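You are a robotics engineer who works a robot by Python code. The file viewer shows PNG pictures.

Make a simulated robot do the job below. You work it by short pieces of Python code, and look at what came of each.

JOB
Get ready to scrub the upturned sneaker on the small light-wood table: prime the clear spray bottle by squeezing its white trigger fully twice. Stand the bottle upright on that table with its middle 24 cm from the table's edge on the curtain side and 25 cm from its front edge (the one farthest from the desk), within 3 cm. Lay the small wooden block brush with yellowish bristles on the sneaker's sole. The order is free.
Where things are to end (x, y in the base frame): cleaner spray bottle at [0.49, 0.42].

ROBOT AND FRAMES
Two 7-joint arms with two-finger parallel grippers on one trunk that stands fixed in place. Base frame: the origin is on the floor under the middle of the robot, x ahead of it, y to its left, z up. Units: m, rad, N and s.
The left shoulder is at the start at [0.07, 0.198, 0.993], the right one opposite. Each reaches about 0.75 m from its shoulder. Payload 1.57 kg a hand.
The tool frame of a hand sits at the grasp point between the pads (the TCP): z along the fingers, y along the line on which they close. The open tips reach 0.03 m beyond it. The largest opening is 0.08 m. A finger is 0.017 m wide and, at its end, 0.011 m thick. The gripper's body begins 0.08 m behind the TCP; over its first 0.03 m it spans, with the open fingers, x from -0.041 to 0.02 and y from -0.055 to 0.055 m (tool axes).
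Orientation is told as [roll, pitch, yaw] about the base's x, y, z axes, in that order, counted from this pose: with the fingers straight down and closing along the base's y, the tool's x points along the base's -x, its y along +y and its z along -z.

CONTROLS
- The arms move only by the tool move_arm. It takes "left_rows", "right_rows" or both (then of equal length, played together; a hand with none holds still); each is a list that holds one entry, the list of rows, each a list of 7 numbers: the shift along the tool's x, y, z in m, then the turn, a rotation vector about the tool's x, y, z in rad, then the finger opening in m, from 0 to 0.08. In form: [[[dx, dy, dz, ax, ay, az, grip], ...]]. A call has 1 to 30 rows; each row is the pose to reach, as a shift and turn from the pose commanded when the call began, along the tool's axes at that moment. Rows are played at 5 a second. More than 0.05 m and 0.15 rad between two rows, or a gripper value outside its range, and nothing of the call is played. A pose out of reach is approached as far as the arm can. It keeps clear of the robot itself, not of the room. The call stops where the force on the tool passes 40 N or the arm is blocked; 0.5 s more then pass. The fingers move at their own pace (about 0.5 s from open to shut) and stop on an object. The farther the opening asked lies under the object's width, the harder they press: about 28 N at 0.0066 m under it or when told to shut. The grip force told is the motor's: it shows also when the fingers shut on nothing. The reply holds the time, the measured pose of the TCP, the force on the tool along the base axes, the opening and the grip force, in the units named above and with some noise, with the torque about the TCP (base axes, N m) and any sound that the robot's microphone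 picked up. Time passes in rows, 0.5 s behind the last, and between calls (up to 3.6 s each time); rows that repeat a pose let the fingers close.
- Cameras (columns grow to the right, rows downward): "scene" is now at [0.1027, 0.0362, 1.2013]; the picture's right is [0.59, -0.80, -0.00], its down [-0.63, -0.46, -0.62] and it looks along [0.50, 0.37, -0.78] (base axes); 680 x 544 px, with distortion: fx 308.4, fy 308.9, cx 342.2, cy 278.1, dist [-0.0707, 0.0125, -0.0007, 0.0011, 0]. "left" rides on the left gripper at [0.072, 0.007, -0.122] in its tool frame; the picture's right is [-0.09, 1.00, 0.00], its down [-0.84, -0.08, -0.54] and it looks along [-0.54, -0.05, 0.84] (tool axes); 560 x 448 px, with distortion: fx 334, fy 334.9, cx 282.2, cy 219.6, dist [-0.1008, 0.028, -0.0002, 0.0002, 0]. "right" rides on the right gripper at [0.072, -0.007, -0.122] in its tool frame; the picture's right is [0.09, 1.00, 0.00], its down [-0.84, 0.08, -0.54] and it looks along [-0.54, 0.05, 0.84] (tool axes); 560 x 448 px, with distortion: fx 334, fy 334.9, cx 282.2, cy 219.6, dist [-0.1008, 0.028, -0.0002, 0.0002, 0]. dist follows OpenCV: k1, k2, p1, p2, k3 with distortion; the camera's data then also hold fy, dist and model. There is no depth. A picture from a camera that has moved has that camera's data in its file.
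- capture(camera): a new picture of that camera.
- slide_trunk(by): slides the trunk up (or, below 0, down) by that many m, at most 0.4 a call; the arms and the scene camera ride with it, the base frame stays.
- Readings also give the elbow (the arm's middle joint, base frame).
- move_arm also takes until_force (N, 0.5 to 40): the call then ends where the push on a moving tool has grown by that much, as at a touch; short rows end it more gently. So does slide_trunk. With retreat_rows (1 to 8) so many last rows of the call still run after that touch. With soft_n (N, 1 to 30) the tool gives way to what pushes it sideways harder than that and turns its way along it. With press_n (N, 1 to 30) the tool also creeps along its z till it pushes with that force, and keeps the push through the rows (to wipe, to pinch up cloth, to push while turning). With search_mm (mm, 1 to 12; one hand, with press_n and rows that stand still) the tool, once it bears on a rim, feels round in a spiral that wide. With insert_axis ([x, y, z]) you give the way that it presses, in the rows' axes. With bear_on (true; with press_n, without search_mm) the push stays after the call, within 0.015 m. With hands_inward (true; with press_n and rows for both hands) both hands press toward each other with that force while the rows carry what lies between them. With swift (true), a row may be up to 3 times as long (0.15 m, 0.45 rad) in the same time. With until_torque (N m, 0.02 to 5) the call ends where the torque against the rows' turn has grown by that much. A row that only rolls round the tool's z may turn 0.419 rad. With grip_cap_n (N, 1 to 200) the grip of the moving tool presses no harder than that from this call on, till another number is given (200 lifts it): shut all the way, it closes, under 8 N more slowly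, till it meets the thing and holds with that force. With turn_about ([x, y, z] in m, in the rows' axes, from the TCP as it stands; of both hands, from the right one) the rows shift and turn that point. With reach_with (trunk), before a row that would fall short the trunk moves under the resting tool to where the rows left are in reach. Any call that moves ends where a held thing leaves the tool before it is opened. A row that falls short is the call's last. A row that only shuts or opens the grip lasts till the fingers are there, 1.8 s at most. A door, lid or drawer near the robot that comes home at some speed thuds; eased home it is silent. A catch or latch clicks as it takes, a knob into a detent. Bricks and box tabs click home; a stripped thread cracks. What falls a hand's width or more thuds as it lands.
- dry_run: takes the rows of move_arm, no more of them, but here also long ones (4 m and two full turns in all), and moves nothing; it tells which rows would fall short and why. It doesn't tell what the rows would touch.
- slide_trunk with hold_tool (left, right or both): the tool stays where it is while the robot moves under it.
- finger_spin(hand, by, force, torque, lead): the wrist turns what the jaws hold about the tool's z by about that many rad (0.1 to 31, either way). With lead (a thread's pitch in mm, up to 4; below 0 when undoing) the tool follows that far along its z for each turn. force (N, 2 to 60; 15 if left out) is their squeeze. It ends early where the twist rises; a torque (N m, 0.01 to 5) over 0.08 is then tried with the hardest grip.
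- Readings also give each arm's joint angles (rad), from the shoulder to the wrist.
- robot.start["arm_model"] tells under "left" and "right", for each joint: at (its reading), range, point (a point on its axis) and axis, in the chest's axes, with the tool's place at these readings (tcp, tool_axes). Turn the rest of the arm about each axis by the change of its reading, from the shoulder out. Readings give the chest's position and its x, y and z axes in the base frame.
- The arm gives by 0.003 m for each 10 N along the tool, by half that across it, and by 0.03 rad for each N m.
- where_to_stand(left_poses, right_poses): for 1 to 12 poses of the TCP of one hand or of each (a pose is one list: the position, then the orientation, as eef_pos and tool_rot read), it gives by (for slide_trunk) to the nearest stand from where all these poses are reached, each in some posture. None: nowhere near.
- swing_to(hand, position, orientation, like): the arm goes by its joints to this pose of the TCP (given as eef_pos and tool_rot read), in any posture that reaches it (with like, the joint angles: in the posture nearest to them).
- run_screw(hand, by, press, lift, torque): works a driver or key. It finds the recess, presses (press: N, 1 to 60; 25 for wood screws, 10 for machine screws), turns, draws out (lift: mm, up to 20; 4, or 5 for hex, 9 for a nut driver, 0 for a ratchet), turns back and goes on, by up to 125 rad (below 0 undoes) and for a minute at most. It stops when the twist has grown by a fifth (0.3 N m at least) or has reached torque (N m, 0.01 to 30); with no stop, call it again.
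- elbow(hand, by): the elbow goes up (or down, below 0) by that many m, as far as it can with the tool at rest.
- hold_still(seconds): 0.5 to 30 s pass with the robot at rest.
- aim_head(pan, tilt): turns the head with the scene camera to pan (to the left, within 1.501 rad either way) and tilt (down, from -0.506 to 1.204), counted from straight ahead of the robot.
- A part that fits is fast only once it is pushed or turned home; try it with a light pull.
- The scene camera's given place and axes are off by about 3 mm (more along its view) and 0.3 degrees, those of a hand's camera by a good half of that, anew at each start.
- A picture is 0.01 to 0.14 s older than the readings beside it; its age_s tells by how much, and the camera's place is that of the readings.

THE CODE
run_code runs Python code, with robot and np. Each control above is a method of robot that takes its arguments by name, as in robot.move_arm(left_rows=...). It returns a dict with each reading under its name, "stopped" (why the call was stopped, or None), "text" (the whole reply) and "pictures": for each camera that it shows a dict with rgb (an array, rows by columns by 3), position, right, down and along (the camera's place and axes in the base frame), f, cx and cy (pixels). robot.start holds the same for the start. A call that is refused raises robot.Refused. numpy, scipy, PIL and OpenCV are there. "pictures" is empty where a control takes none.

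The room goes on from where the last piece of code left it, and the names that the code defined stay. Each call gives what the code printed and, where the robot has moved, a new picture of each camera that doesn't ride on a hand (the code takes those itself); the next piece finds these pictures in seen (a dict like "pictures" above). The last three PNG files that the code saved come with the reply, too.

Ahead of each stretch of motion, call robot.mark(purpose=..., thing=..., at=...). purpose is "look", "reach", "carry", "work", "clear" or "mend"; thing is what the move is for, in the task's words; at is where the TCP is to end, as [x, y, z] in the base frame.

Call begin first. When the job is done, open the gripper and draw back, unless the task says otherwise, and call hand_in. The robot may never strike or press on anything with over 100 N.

Request:
begin()

```text
The code runs in /workdir/runs/start0.
clock: 0.0
left_eef_pos: [0.2552, 0.2921, 0.9393]
left_tool_rot: [0.003, 0.0, -0.002]
left_ft_force: [-0.9, -1.9, 0.1]
left_ft_torque: [0.04, -0.02, 0.02]
left_grip_width: 0.0801
left_finger_force: 0.2
left_joint angles: [0.974, 1.883, -0.513, 2.152, -1.138, 1.868, -2.712]
left_elbow: [0.0302, 0.4372, 1.0501]
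right_eef_pos: [0.4479, 0.021, 0.9285]
right_tool_rot: [-0.002, -0.003, 0.0]
right_ft_force: [-0.5, 0.2, 1.0]
right_ft_torque: [-0.02, 0.0, 0.04]
right_grip_width: 0.0802
right_finger_force: 0.0
right_joint angles: [1.813, 0.154, -1.443, 1.045, -1.442, 1.84, -2.218]
right_elbow: [0.3131, -0.2107, 1.0553]
trunk travel left (down, up): [-0.566, 0.374]
chest position: [-0.0068, -0.0074, 0.9961]
chest axes: [[1.0, 0.0004, 0.0066], [-0.0004, 1.0, 0.0071], [-0.0066, -0.0071, 1.0]]
head pan, tilt: [0.635, 0.906]
at 0 s; pictures: scene
```

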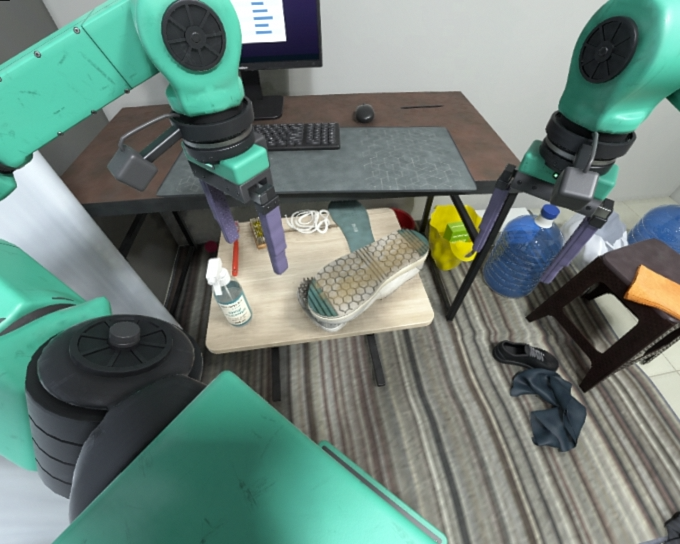

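```python
from PIL import Image
import cv2, json
print(robot.start.keys())
print(robot.start['arm_model'])
S=robot.start['pictures']['scene']
print({k:v for k,v in S.items() if k!='rgb'})
def save(p,name,box=None,s=1):
    im=Image.fromarray(np.asarray(p['rgb']).astype(np.uint8))
    if box: im=im.crop(box)
    if s!=1: im=im.resize((int(im.width*s),int(im.height*s)),Image.LANCZOS)
    im.save(name)
save(S,'s0.png',(190,180,450,370),5)
L=robot.capture(camera='left'); print(L['text']); L0=L['pictures']['left']
R=robot.capture(camera='right'); R0=R['pictures']['right']
print({k:v for k,v in L0.items() if k!='rgb'})
save(L0,'l0.png',s=2); save(R0,'r0.png',s=2)
```

```text
dict_keys(['stopped', 'text', 'clock', 'left_eef_pos', 'left_tool_rot', 'left_ft_force', 'left_ft_torque', 'left_grip_width', 'left_finger_force', 'left_joint angles', 'left_elbow', 'right_eef_pos', 'right_tool_rot', 'right_ft_force', 'right_ft_torque', 'right_grip_width', 'right_finger_force', 'right_joint angles', 'right_elbow', 'trunk travel left (down, up)', 'chest position', 'chest axes', 'head pan, tilt', 'pictures', 'arm_model'])
{'left': {'at': [0.97442, 1.88356, -0.5133, 2.15199, -1.1383, 1.86698, -2.71294], 'range': [[-1.15192, 2.96706], [-0.40143, 2.56563], [-2.56563, 2.56563], [0.03491, 2.51327], [-2.86234, 2.86234], [-2.00713, 2.00713], [-3.00197, 3.00197]], 'point': [[0.0765, 0.1406, -0.0049], [0.0765, 0.2054, -0.0054], [0.0575, 0.2768, 0.0072], [0.0376, 0.4477, 0.0491], [0.1248, 0.4362, 0.0859], [0.2704, 0.3076, 0.1421], [0.2697, 0.307, 0.0871]], 'axis': [[0.0, -1.0, 0.0071], [0.567, 0.0059, 0.8237], [0.2535, -0.9527, -0.1677], [0.4043, 0.2618, -0.8763], [-0.8737, 0.394, -0.2854], [0.4151, 0.9096, -0.015], [0.0124, 0.0108, 0.9999]], 'slides': [False, False, False, False, False, False, False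], 'tcp': [0.2678, 0.3053, -0.0679], 'tool_axes': [[-0.9999, -0.0004, 0.0124], [-0.0005, 0.9999, -0.0108], [-0.0124, -0.0108, -0.9999]]}, 'right': {'at': [1.81322, 0.15429, -1.44286, 1.04632, -1.44164, 1.8394, -2.21762], 'range': [[-1.15192, 2.96706], [-0.40143, 2.56563], [-2.56563, 2.56563], [0.03491, 2.51327], [-2.86234, 2.86234], [-2.00713, 2.00713], [-3.00197, 3.00197]], 'point': [[0.0765, -0.1265, -0.003], [0.0765, -0.1913, -0.0025], [0.1485, -0.2027, 0.0148], [0.3198, -0.202, 0.0597], [0.3945, -0.1488, 0.0858], [0.4619, 0.0357, 0.134], [0.4613, 0.0349, 0.079]], 'axis': [[0.0, -1.0, 0.0071], [0.2337, -0.0069, -0.9723], [0.9608, -0.1521, 0.232], [-0.2508, -0.1193, 0.9607], [0.5837, 0.7731, 0.2484], [-0.7982, 0.6024, 0.0005], [-0.011, -0.0137, -0.9998]], 'slides': [False, False, False, False, False, False, False], 'tcp': [0.4596, 0.0328, -0.076], 'tool_axes': [[-0.9999, -0.0001, 0.011], [-0.0003, 0.9999, -0.0137], [-0.011, -0.0137, -0.9998]]}}
{'position': array([0.1027, 0.0362, 1.2013]), 'right': array([ 0.5941, -0.8044, -0.0018]), 'down': array([-0.6288, -0.463 , -0.6247]), 'along': array([ 0.5016,  0.3722, -0.7809]), 'f': 308.4, 'cx': 342.2, 'cy': 278.1, 'fy': 308.9, 'dist': array([-0.0707,  0.0125, -0.0007,  0.0011,  0.    ]), 'model': 'radial', 'age_s': 0.089}
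taken
{'position': array([0.1836, 0.2972, 1.0606]), 'right': array([0.0908, 0.9958, 0.004 ]), 'down': array([ 0.8372, -0.0785,  0.5412]), 'along': array([ 0.5393, -0.0457, -0.8409]), 'f': 334.0, 'cx': 282.2, 'cy': 219.6, 'fy': 334.9, 'dist': array([-0.1008,  0.028 , -0.0002,  0.0002,  0.    ]), 'model': 'radial', 'age_s': 0.105}
at 0 s; pictures: s0.png, l0.png, r0.png
```

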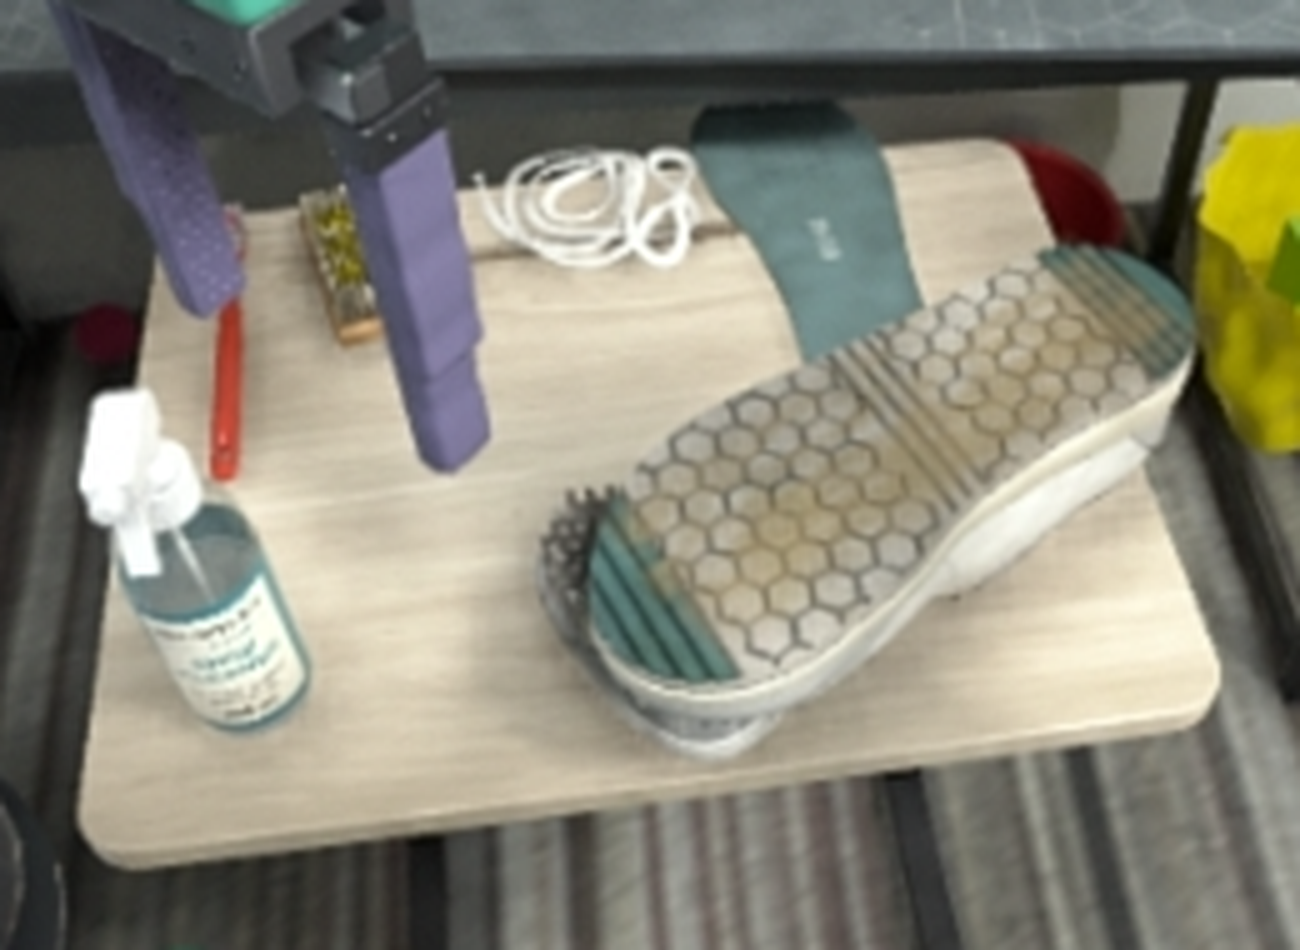

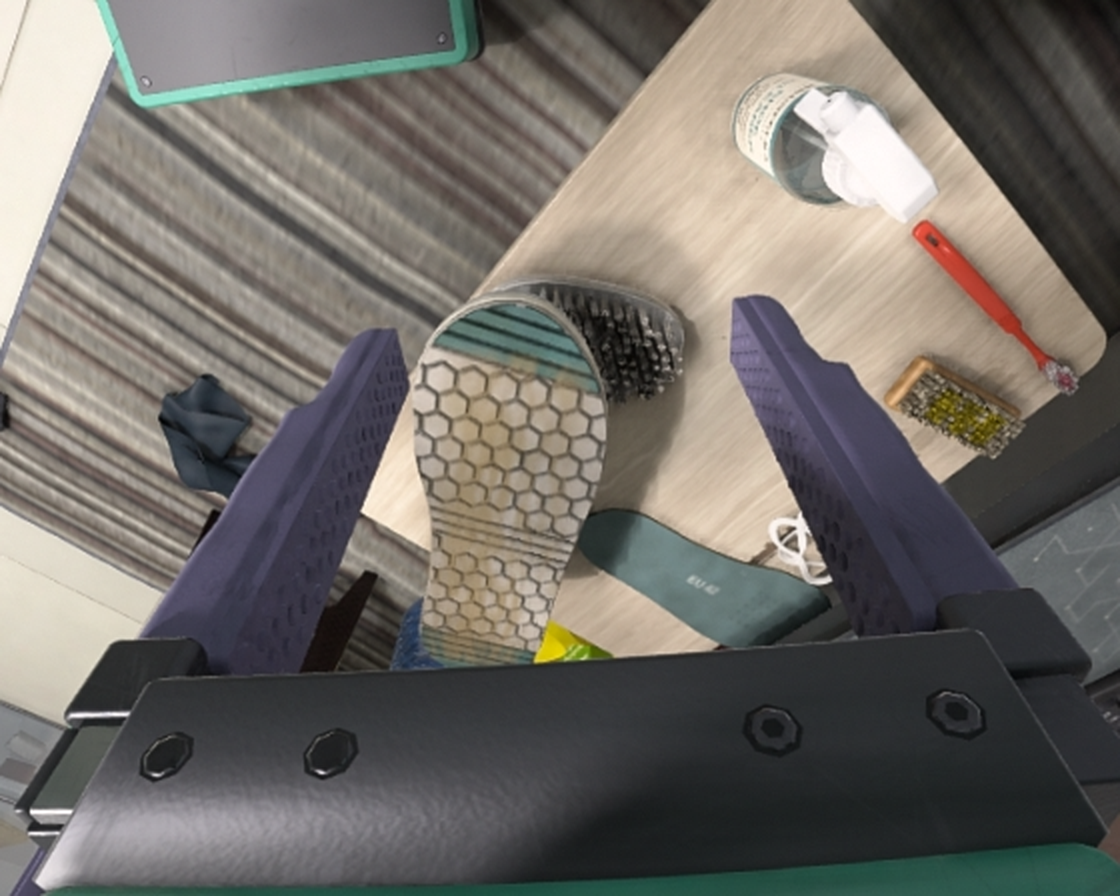

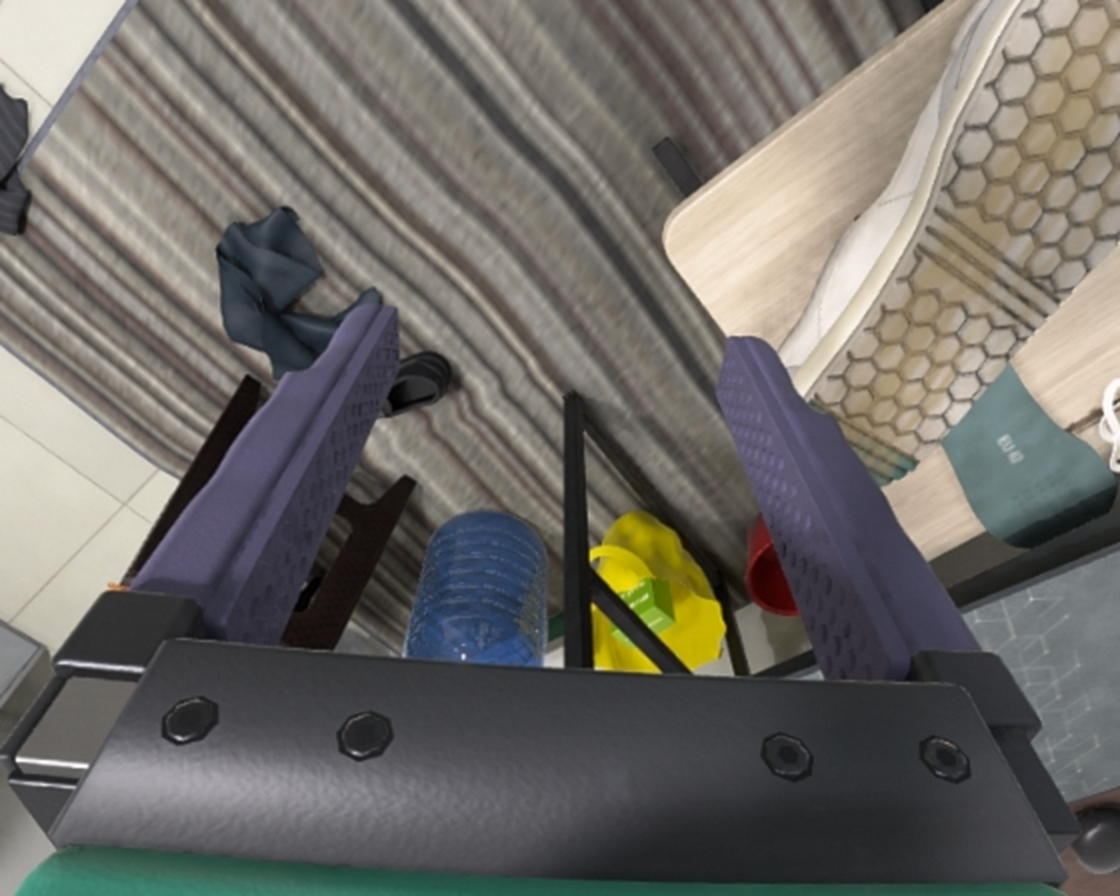

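```python
from scipy.spatial.transform import Rotation as Rot
def K_(p): return np.array([[p['f'],0,p['cx']],[0,p.get('fy',p['f']),p['cy']],[0,0,1]])
def Rc(p): return np.array([p['right'],p['down'],p['along']]).T
def ray(p,uv):
    n=cv2.undistortPointsIter(np.array([[uv]],float),K_(p),np.array(p['dist'],float),None,None,(3,50,1e-9))[0,0]
    d=Rc(p)@np.array([n[0],n[1],1]); return np.array(p['position']),d/np.linalg.norm(d)
def onz(p,uv,z):
    o,d=ray(p,uv); return o+d*(z-o[2])/d[2]
def proj(p,X):
    X=np.atleast_2d(np.array(X,float)); Xc=(X-p['position'])@Rc(p)
    return cv2.projectPoints(Xc,np.zeros(3),np.zeros(3),K_(p),np.array(p['dist'],float))[0][:,0]
def tri(*obs):
    A=np.zeros((3,3));b=np.zeros(3);rs=[ray(p,uv) for p,uv in obs]
    for o,d in rs:
        M=np.eye(3)-np.outer(d,d);A+=M;b+=M@o
    X=np.linalg.solve(A,b)
    return X.round(4),[round(float(np.linalg.norm(np.cross(X-o,d))),4) for o,d in rs]
from PIL import ImageDraw
def crop(p,name,box,s,grid=10,pts=None):
    im=Image.fromarray(np.asarray(p['rgb']).astype(np.uint8)).crop(box)
    im=im.resize((im.width*s,im.height*s),Image.BICUBIC); d=ImageDraw.Draw(im)
    for u in range((box[0]//grid+1)*grid,box[2],grid):
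        x=(u-box[0]+.5)*s; d.line([(x,0),(x,8)],fill='red'); d.text((x-8,9),str(u),fill='red')
        for v in range((box[1]//grid+1)*grid,box[3],grid):
            y=(v-box[1]+.5)*s; d.ellipse([x-1,y-1,x+1,y+1],fill='red')
    for v in range((box[1]//grid+1)*grid,box[3],grid):
        y=(v-box[1]+.5)*s; d.line([(0,y),(8,y)],fill='red'); d.text((10,y-5),str(v),fill='red')
    if pts is not None:
        for u,v in proj(p,pts):
            x=(u-box[0]+.5)*s;y=(v-box[1]+.5)*s; d.ellipse([x-2.5,y-2.5,x+2.5,y+2.5],fill='blue')
    im.save(name)
crop(S,'a.png',(195,205,295,365),8)
crop(L0,'b.png',(350,0,560,245),5)
crop(L0,'c.png',(355,25,485,125),10)
```

```text
at 0 s; pictures: a.png, b.png, c.png
```

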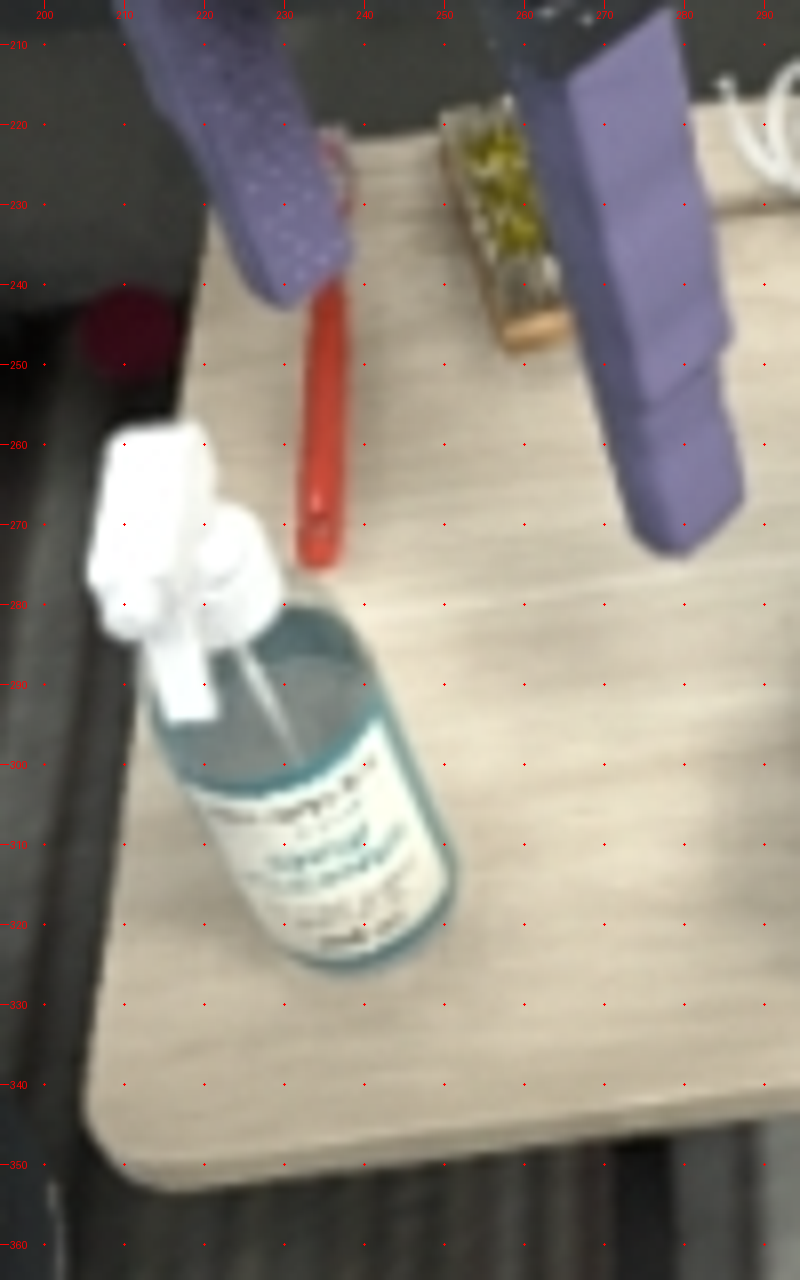

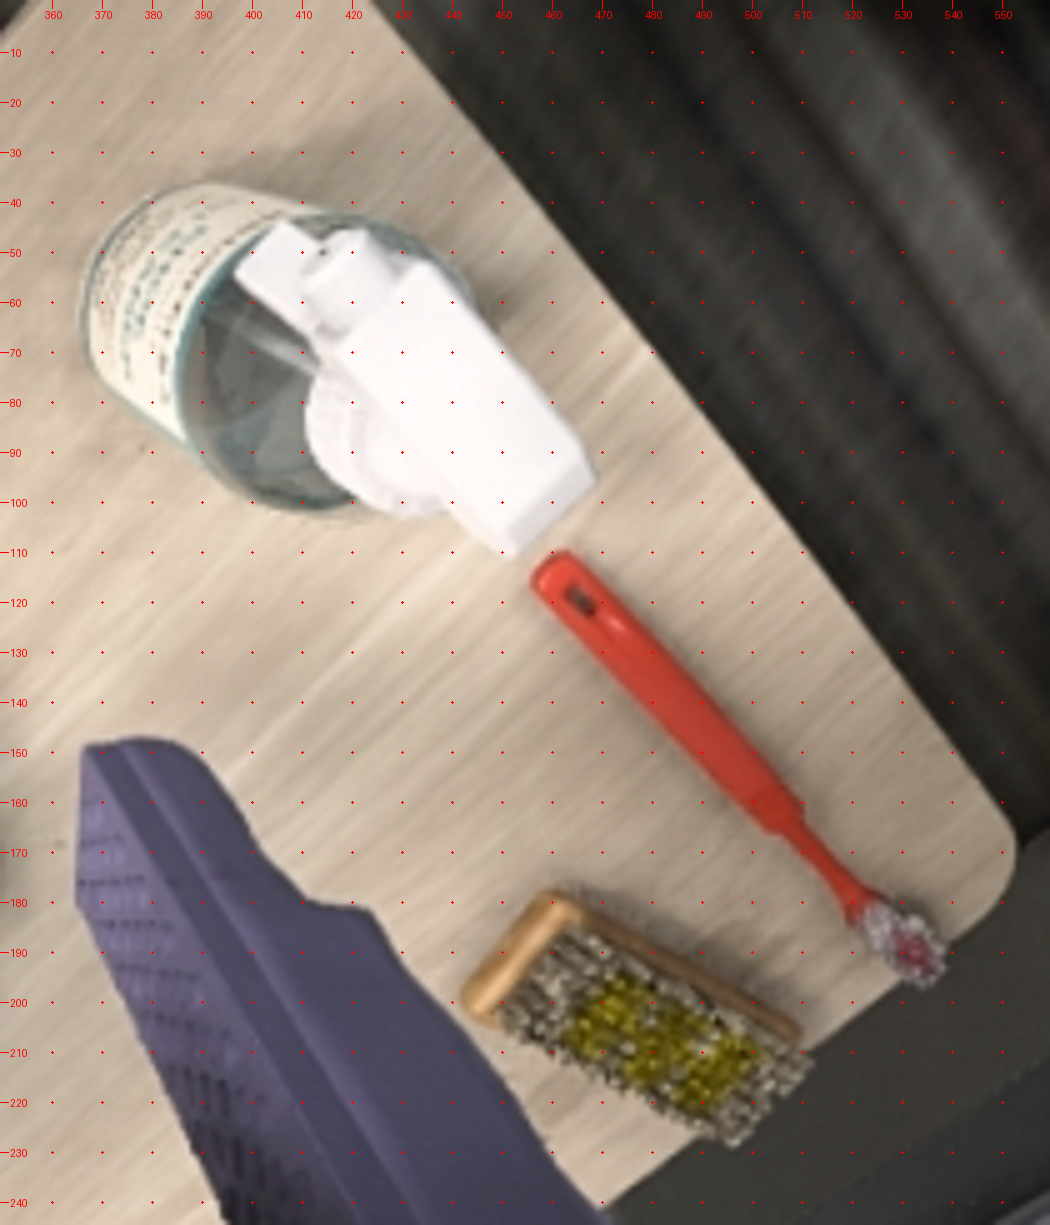

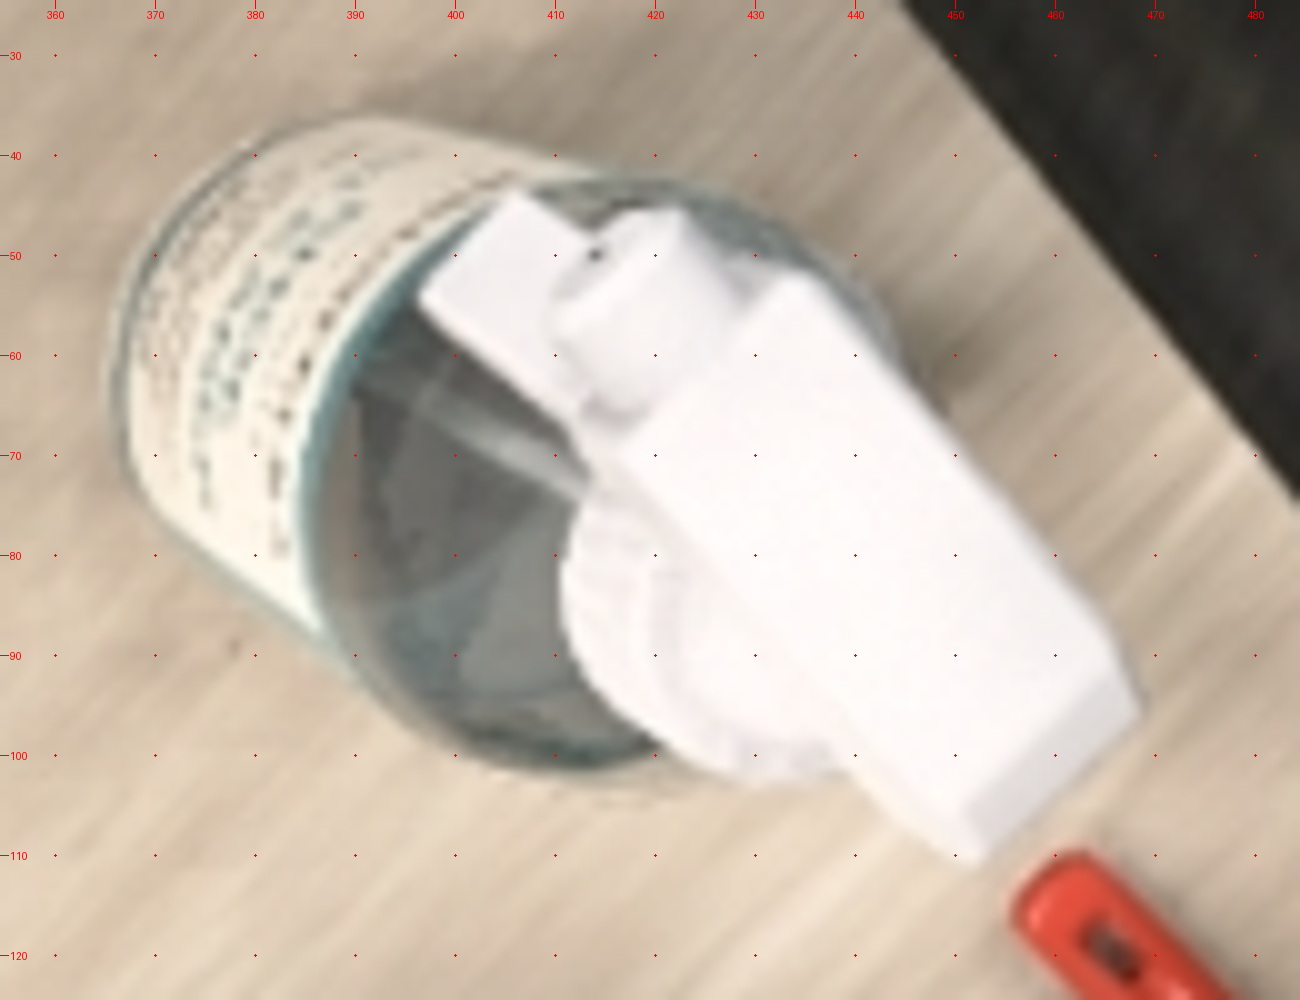

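```python
print('toothbrush hole',tri((S,(234,270)),(L0,(465.5,119.5))))
print('toothbrush end',tri((S,(234,275.3)),(L0,(458.5,112))))
print('trigger tip L',tri((S,(215.2,294.7)),(L0,(406,43.7))))
print('trigger tip R',tri((S,(221.7,294.2)),(L0,(396.3,54))))
print('head back L',tri((S,(208.5,258.3)),(L0,(468.5,95.5))))
print('head back R',tri((S,(219.5,257.5)),(L0,(452,111))))
print('brush corner',tri((S,(258,248)),(L0,(460,178))))
crop(S,'a.png',(280,190,445,345),7)
crop(L0,'b.png',(170,125,425,340),5)
crop(R0,'c.png',(320,0,560,290),4)
```

```text
toothbrush hole (array([0.3219, 0.5199, 0.6495]), [0.003, 0.003])
toothbrush end (array([0.3127, 0.511 , 0.6455]), [0.0028, 0.0028])
trigger tip L (array([0.2146, 0.3912, 0.7787]), [0.0021, 0.0021])
trigger tip R (array([0.2222, 0.3847, 0.7765]), [0.0024, 0.0024])
head back L (array([0.2466, 0.4269, 0.8193]), [0.0012, 0.0012])
head back R (array([0.2606, 0.4197, 0.8124]), [0.0025, 0.0025])
brush corner (array([0.4118, 0.5351, 0.6382]), [0.0035, 0.0035])
at 0 s; pictures: a.png, b.png, c.png
```

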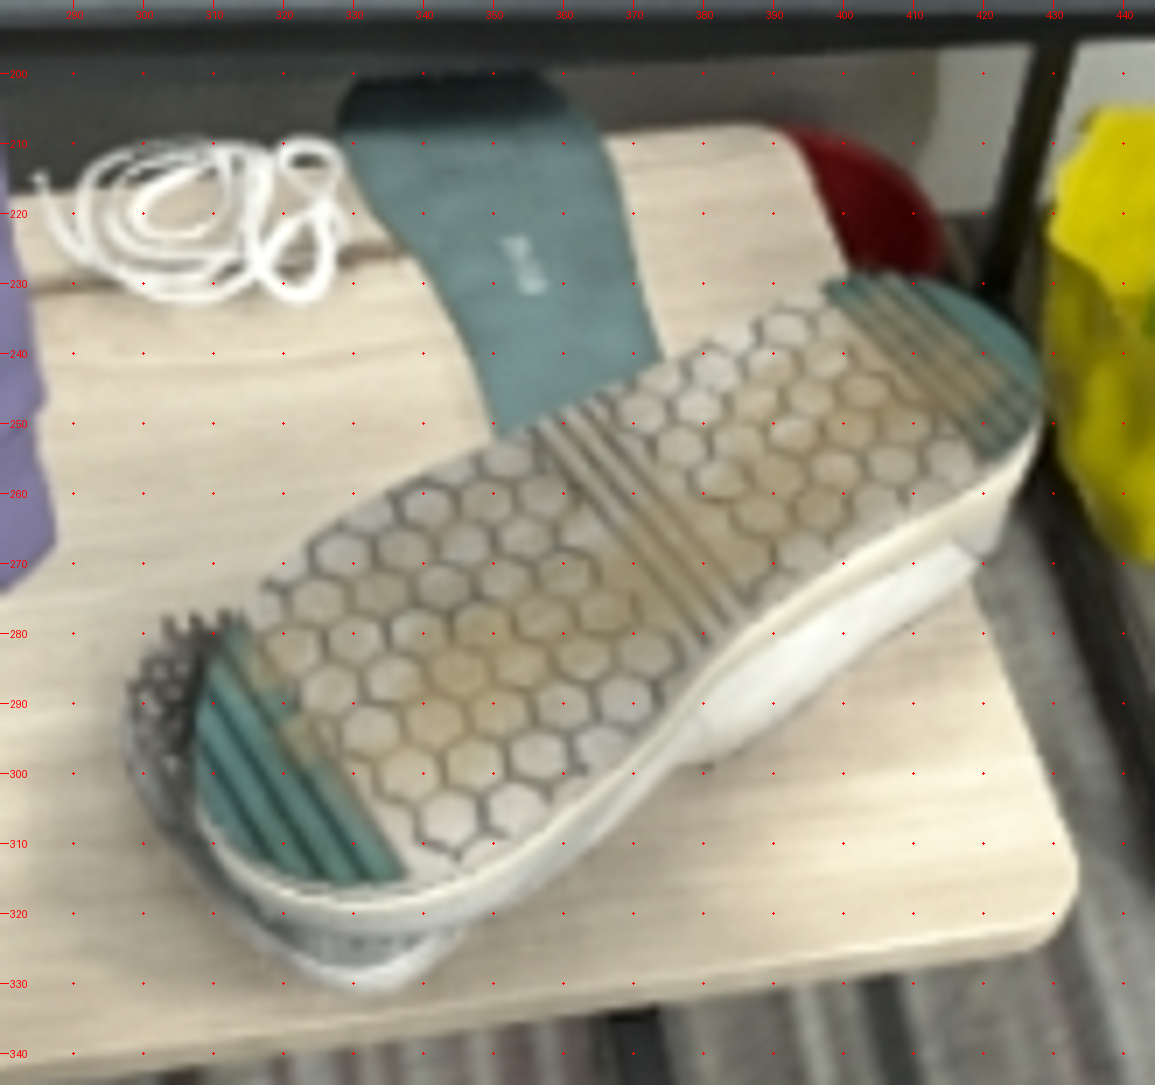

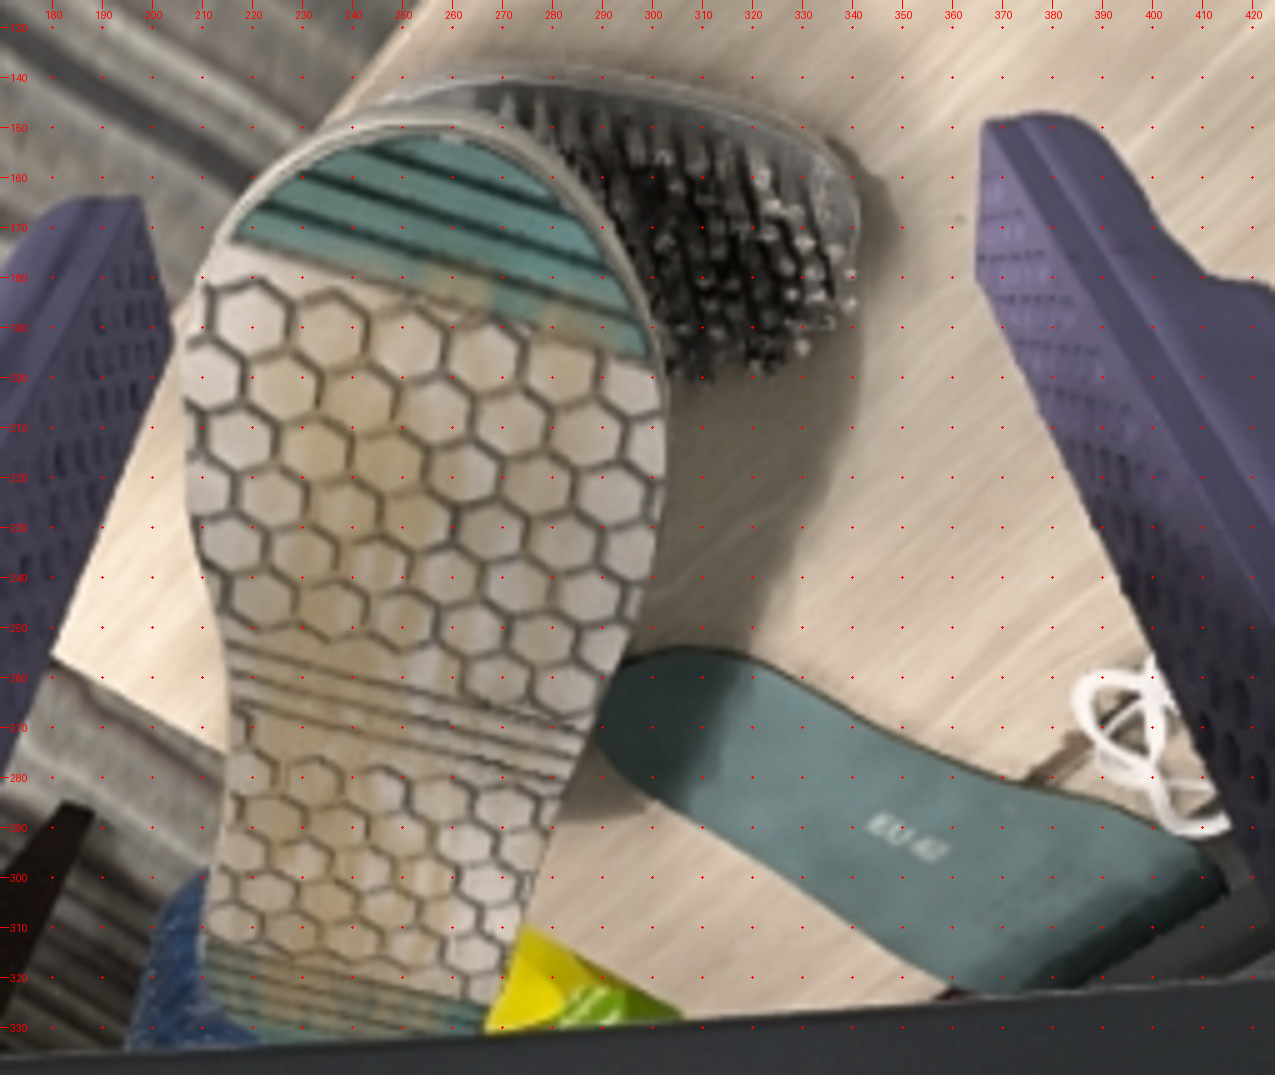

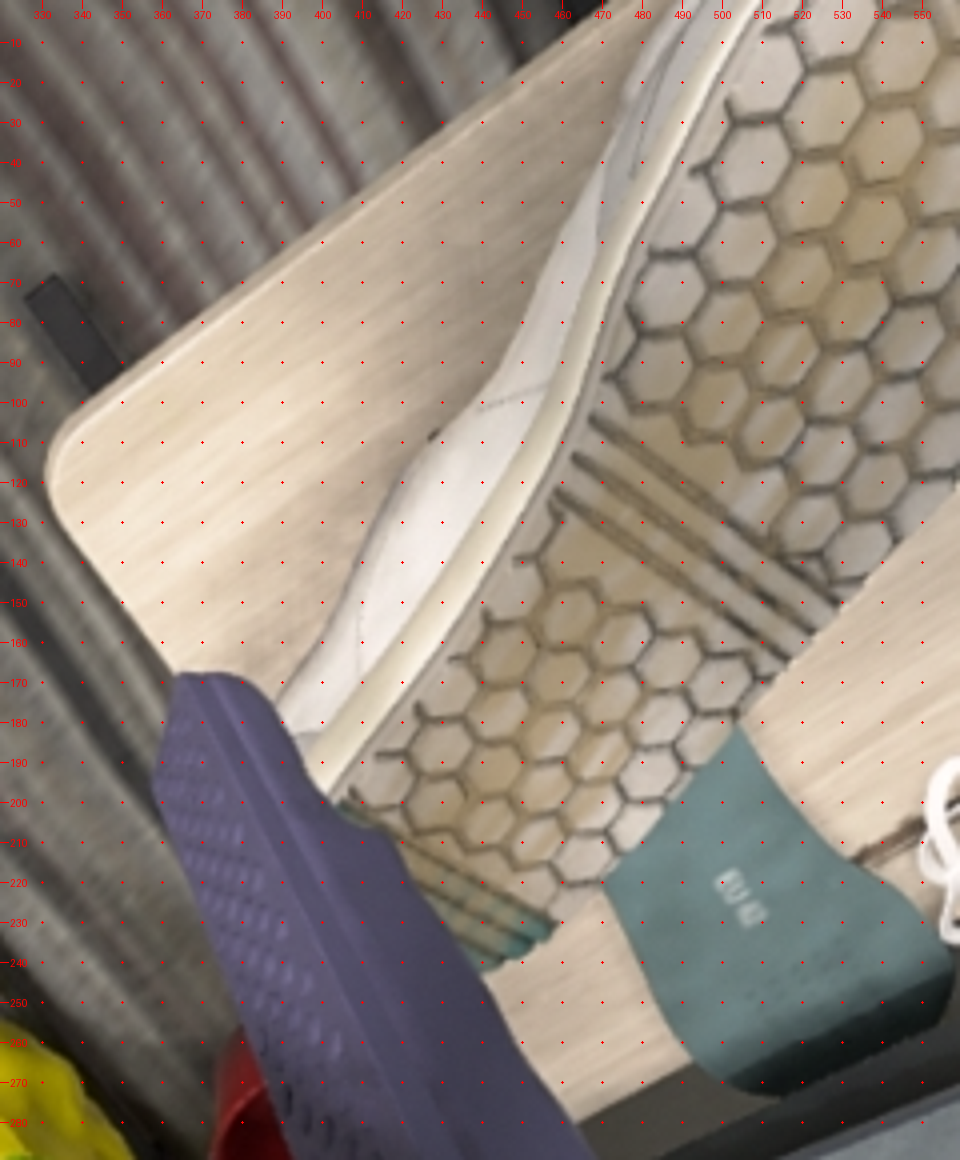

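```python
print('EU42',tri((S,(354.5,227.3)),(L0,(351,292)),(R0,(504.5,224))))
print('stripe mid R end',tri((S,(382.5,278.8)),(L0,(215,259)),(R0,(462.5,113.5))))
print('stripe mid L end',tri((S,(360,248.5)),(L0,(286,275.5)),(R0,(523,158.5))))
print('toe teal R',tri((S,(337.5,314.8)),(L0,(215.5,172.5))))
print('toe teal L',tri((S,(313,279)),(L0,(299.5,197))))
print('heel teal L',tri((S,(397.3,231)),(L0,(267.5,325.5)),(R0,(458,230))))
print('heel teal R',tri((S,(420,255)),(L0,(210.5,312.5)),(R0,(404.5,200))))
def ortho(p,z,x0,x1,y0,y1,res=0.0006):
    xs=np.arange(x1,x0,-res); ys=np.arange(y1,y0,-res)
    X,Y=np.meshgrid(xs,ys,indexing='ij'); P=np.stack([X,Y,np.full_like(X,z)],-1).reshape(-1,3)
    Xc=(P-p['position'])@Rc(p); n=Xc[:,:2]/Xc[:,2:]; r2=(n**2).sum(1); k1,k2,p1,p2,_=p['dist']
    g=1+k1*r2+k2*r2**2
    u=(n[:,0]*g+2*p1*n[:,0]*n[:,1]+p2*(r2+2*n[:,0]**2))*p['f']+p['cx']; v=(n[:,1]*g+p1*(r2+2*n[:,1]**2)+2*p2*n[:,0]*n[:,1])*p['fy']+p['cy']
    u[Xc[:,2]<=0]=-1
    im=cv2.remap(np.asarray(p['rgb']).astype(np.uint8),u.reshape(X.shape).astype(np.float32),v.reshape(X.shape).astype(np.float32),cv2.INTER_CUBIC)
    im=Image.fromarray(im); d=ImageDraw.Draw(im)
    st=0.05 if x1-x0>0.25 else 0.01
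    for x in np.arange(np.ceil(x0/st)*st,x1,st):
        d.text((2,(x1-x)/res-5),'%.2f'%x,fill='red')
        for y in np.arange(np.ceil(y0/st)*st,y1,st):
            a,b=(y1-y)/res,(x1-x)/res; d.ellipse([a-1.5,b-1.5,a+1.5,b+1.5],fill='red')
    for y in np.arange(np.ceil(y0/st)*st,y1,st): d.text(((y1-y)/res-10,2),'%.2f'%y,fill='red')
    return im
ortho(S,0.635,0.1,0.8,0.0,0.75,0.0007).save('a.png')
ortho(L0,0.635,0.1,0.8,0.0,0.75,0.0007).save('b.png')
ortho(R0,0.635,0.1,0.8,0.0,0.75,0.0007).save('c.png')
```

```text
EU42 (array([0.618 , 0.3807, 0.6411]), [0.0035, 0.0029, 0.0011])
stripe mid R end (array([0.4406, 0.1919, 0.7412]), [0.0015, 0.0019, 0.0005])
stripe mid L end (array([0.4798, 0.2753, 0.739 ]), [0.0049, 0.0036, 0.0019])
toe teal R (array([0.327 , 0.2145, 0.7381]), [0.0018, 0.0018])
toe teal L (array([0.3648, 0.3013, 0.7368]), [0.001, 0.001])
heel teal L (array([0.5759, 0.2401, 0.7367]), [0.0036, 0.0022, 0.0017])
heel teal R (array([0.5407, 0.1638, 0.7377]), [0.0025, 0.0026, 0.0002])
at 0 s; pictures: a.png, b.png, c.png
```

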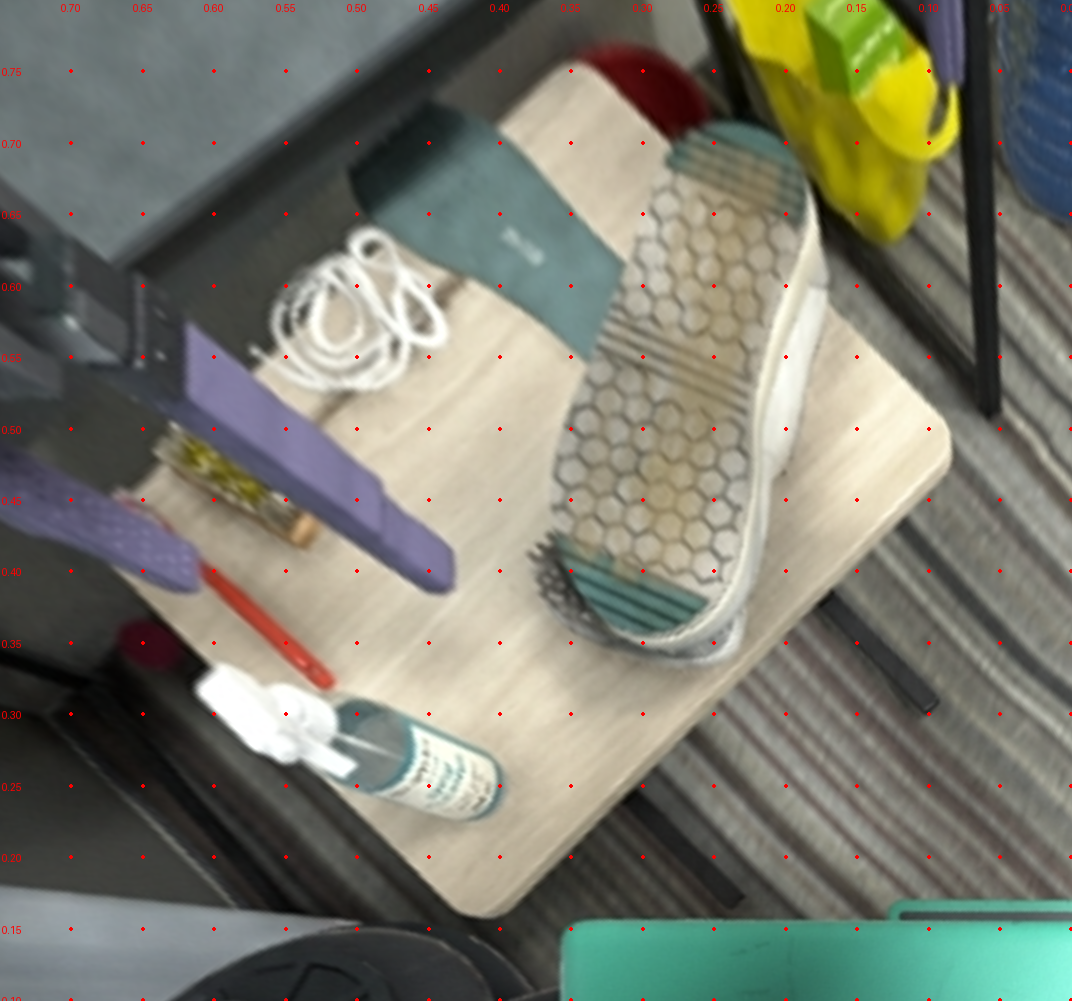

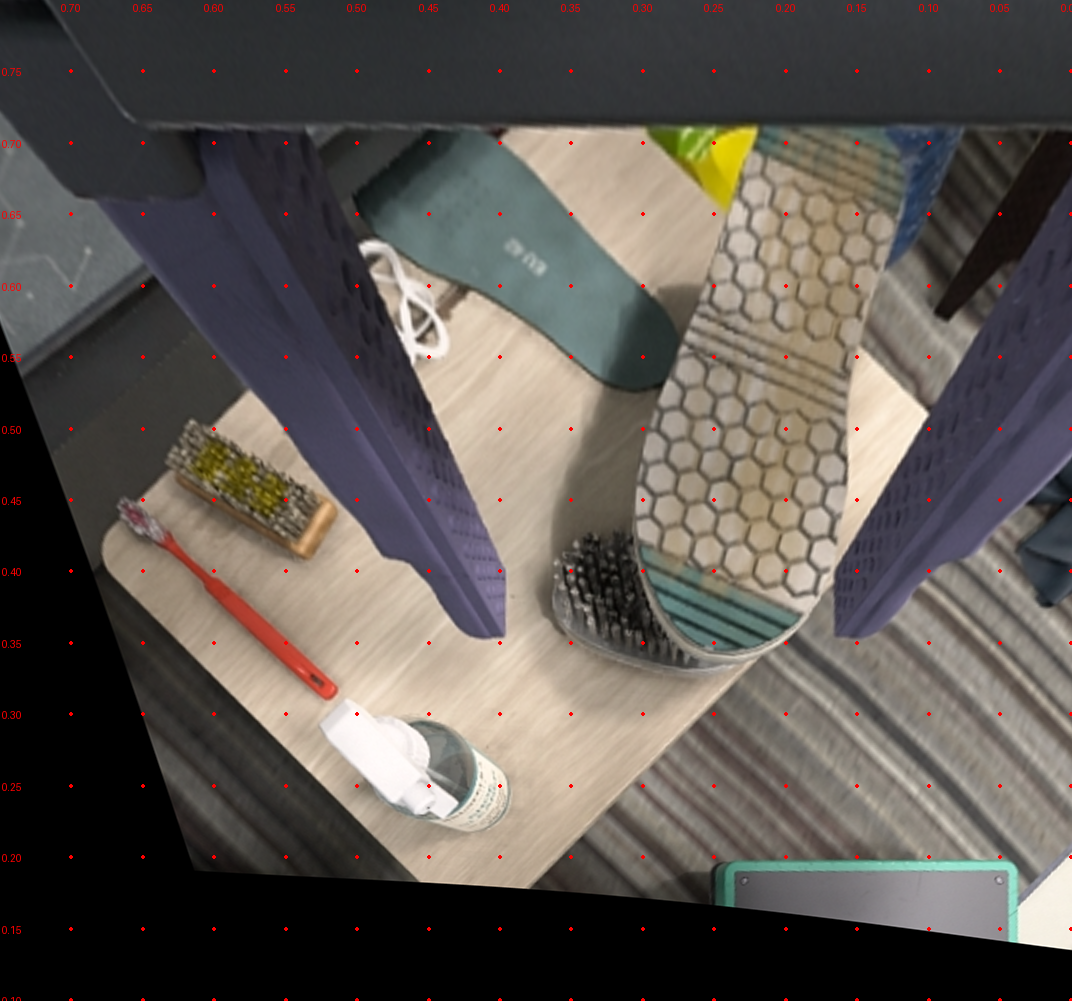

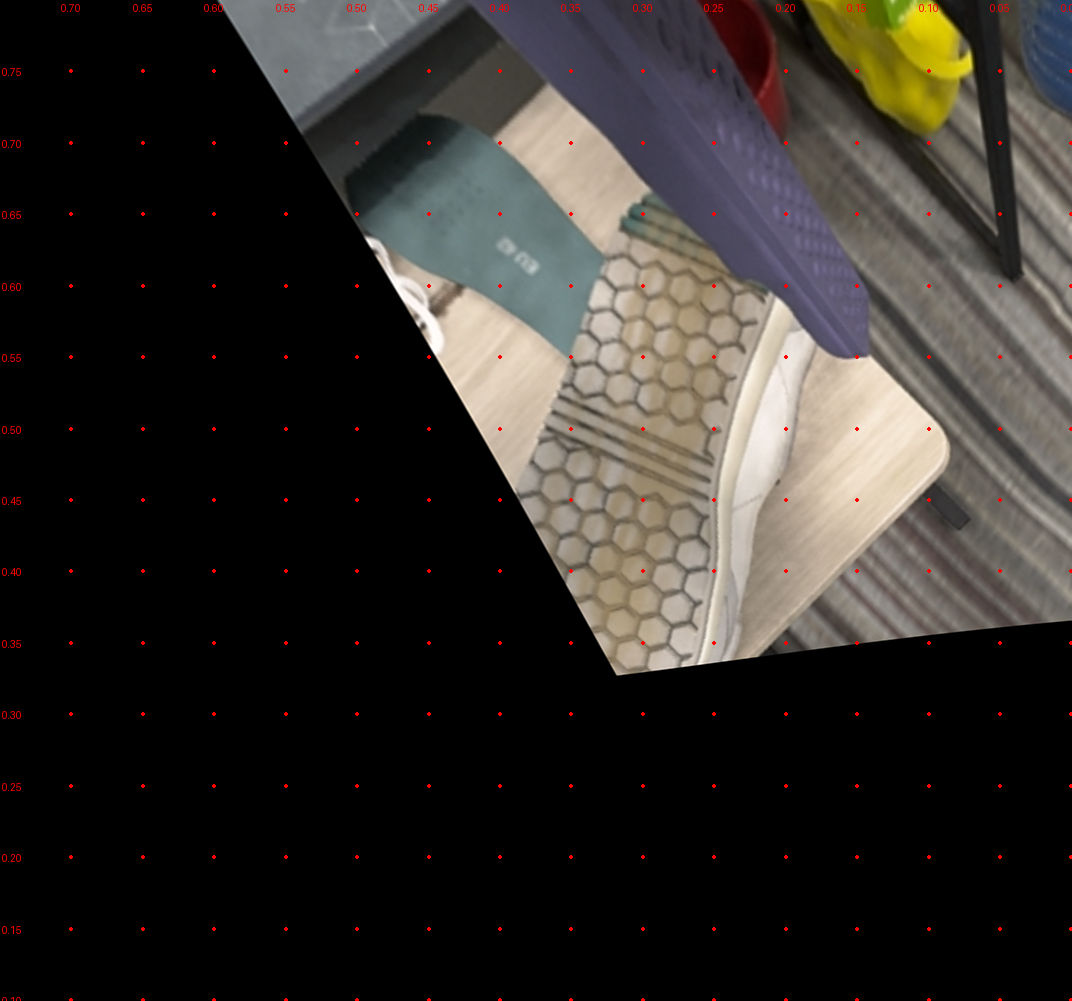

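```python
crop(S,'a.png',(150,160,500,230),4,grid=20)
crop(L0,'b.png',(420,160,560,320),7)
crop(R0,'c.png',(440,240,560,400),6)
for z in (0,0.1,0.3): print('curtain',onz(S,(180,328),z))
print('nozzle',tri((S,(209.5,282.5)),(L0,(414,50))))
AM=robot.start['arm_model']
def fk(q,hand='left',chest=None,axes=None):
    m=AM[hand]; chest=np.array(robot.start['chest position'] if chest is None else chest); A=np.array(robot.start['chest axes'] if axes is None else axes).T
    Rm=np.eye(3); t=np.zeros(3); pts=[]
    for i in range(7):
        p=np.array(m['point'][i]); a=np.array(m['axis'][i]); a=a/np.linalg.norm(a)
        pts.append(Rm@p+t)
        Ri=Rot.from_rotvec(a*(q[i]-m['at'][i])).as_matrix()
        t=Rm@(p-Ri@p)+t; Rm=Rm@Ri
    return chest+A@(Rm@np.array(m['tcp'])+t), A@Rm@np.array(m['tool_axes']).T, chest+np.array(pts)@A.T
np.set_printoptions(precision=4,suppress=True,linewidth=150)
print(fk(robot.start['left_joint angles']))
```

```text
curtain [0.20828428 1.02722655 0.        ]
curtain [0.19949511 0.94473037 0.1       ]
curtain [0.18191677 0.77973802 0.3       ]
nozzle (array([0.2141, 0.3836, 0.8192]), [0.0015, 0.0015])
(array([0.2611, 0.2984, 0.9321]), array([[-1.    , -0.0012, -0.007 ],
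       [-0.0012,  1.    , -0.0038],
       [ 0.007 , -0.0038, -1.0001]]), array([[0.0697, 0.1333, 0.9927],
       [0.0697, 0.1981, 0.9927],
       [0.0506, 0.2694, 1.0056],
       [0.0304, 0.44  , 1.0486],
       [0.1174, 0.4282, 1.0859],
       [0.2626, 0.2992, 1.1421],
       [0.2622, 0.299 , 1.0871]]))
at 0 s; pictures: a.png, b.png, c.png
```

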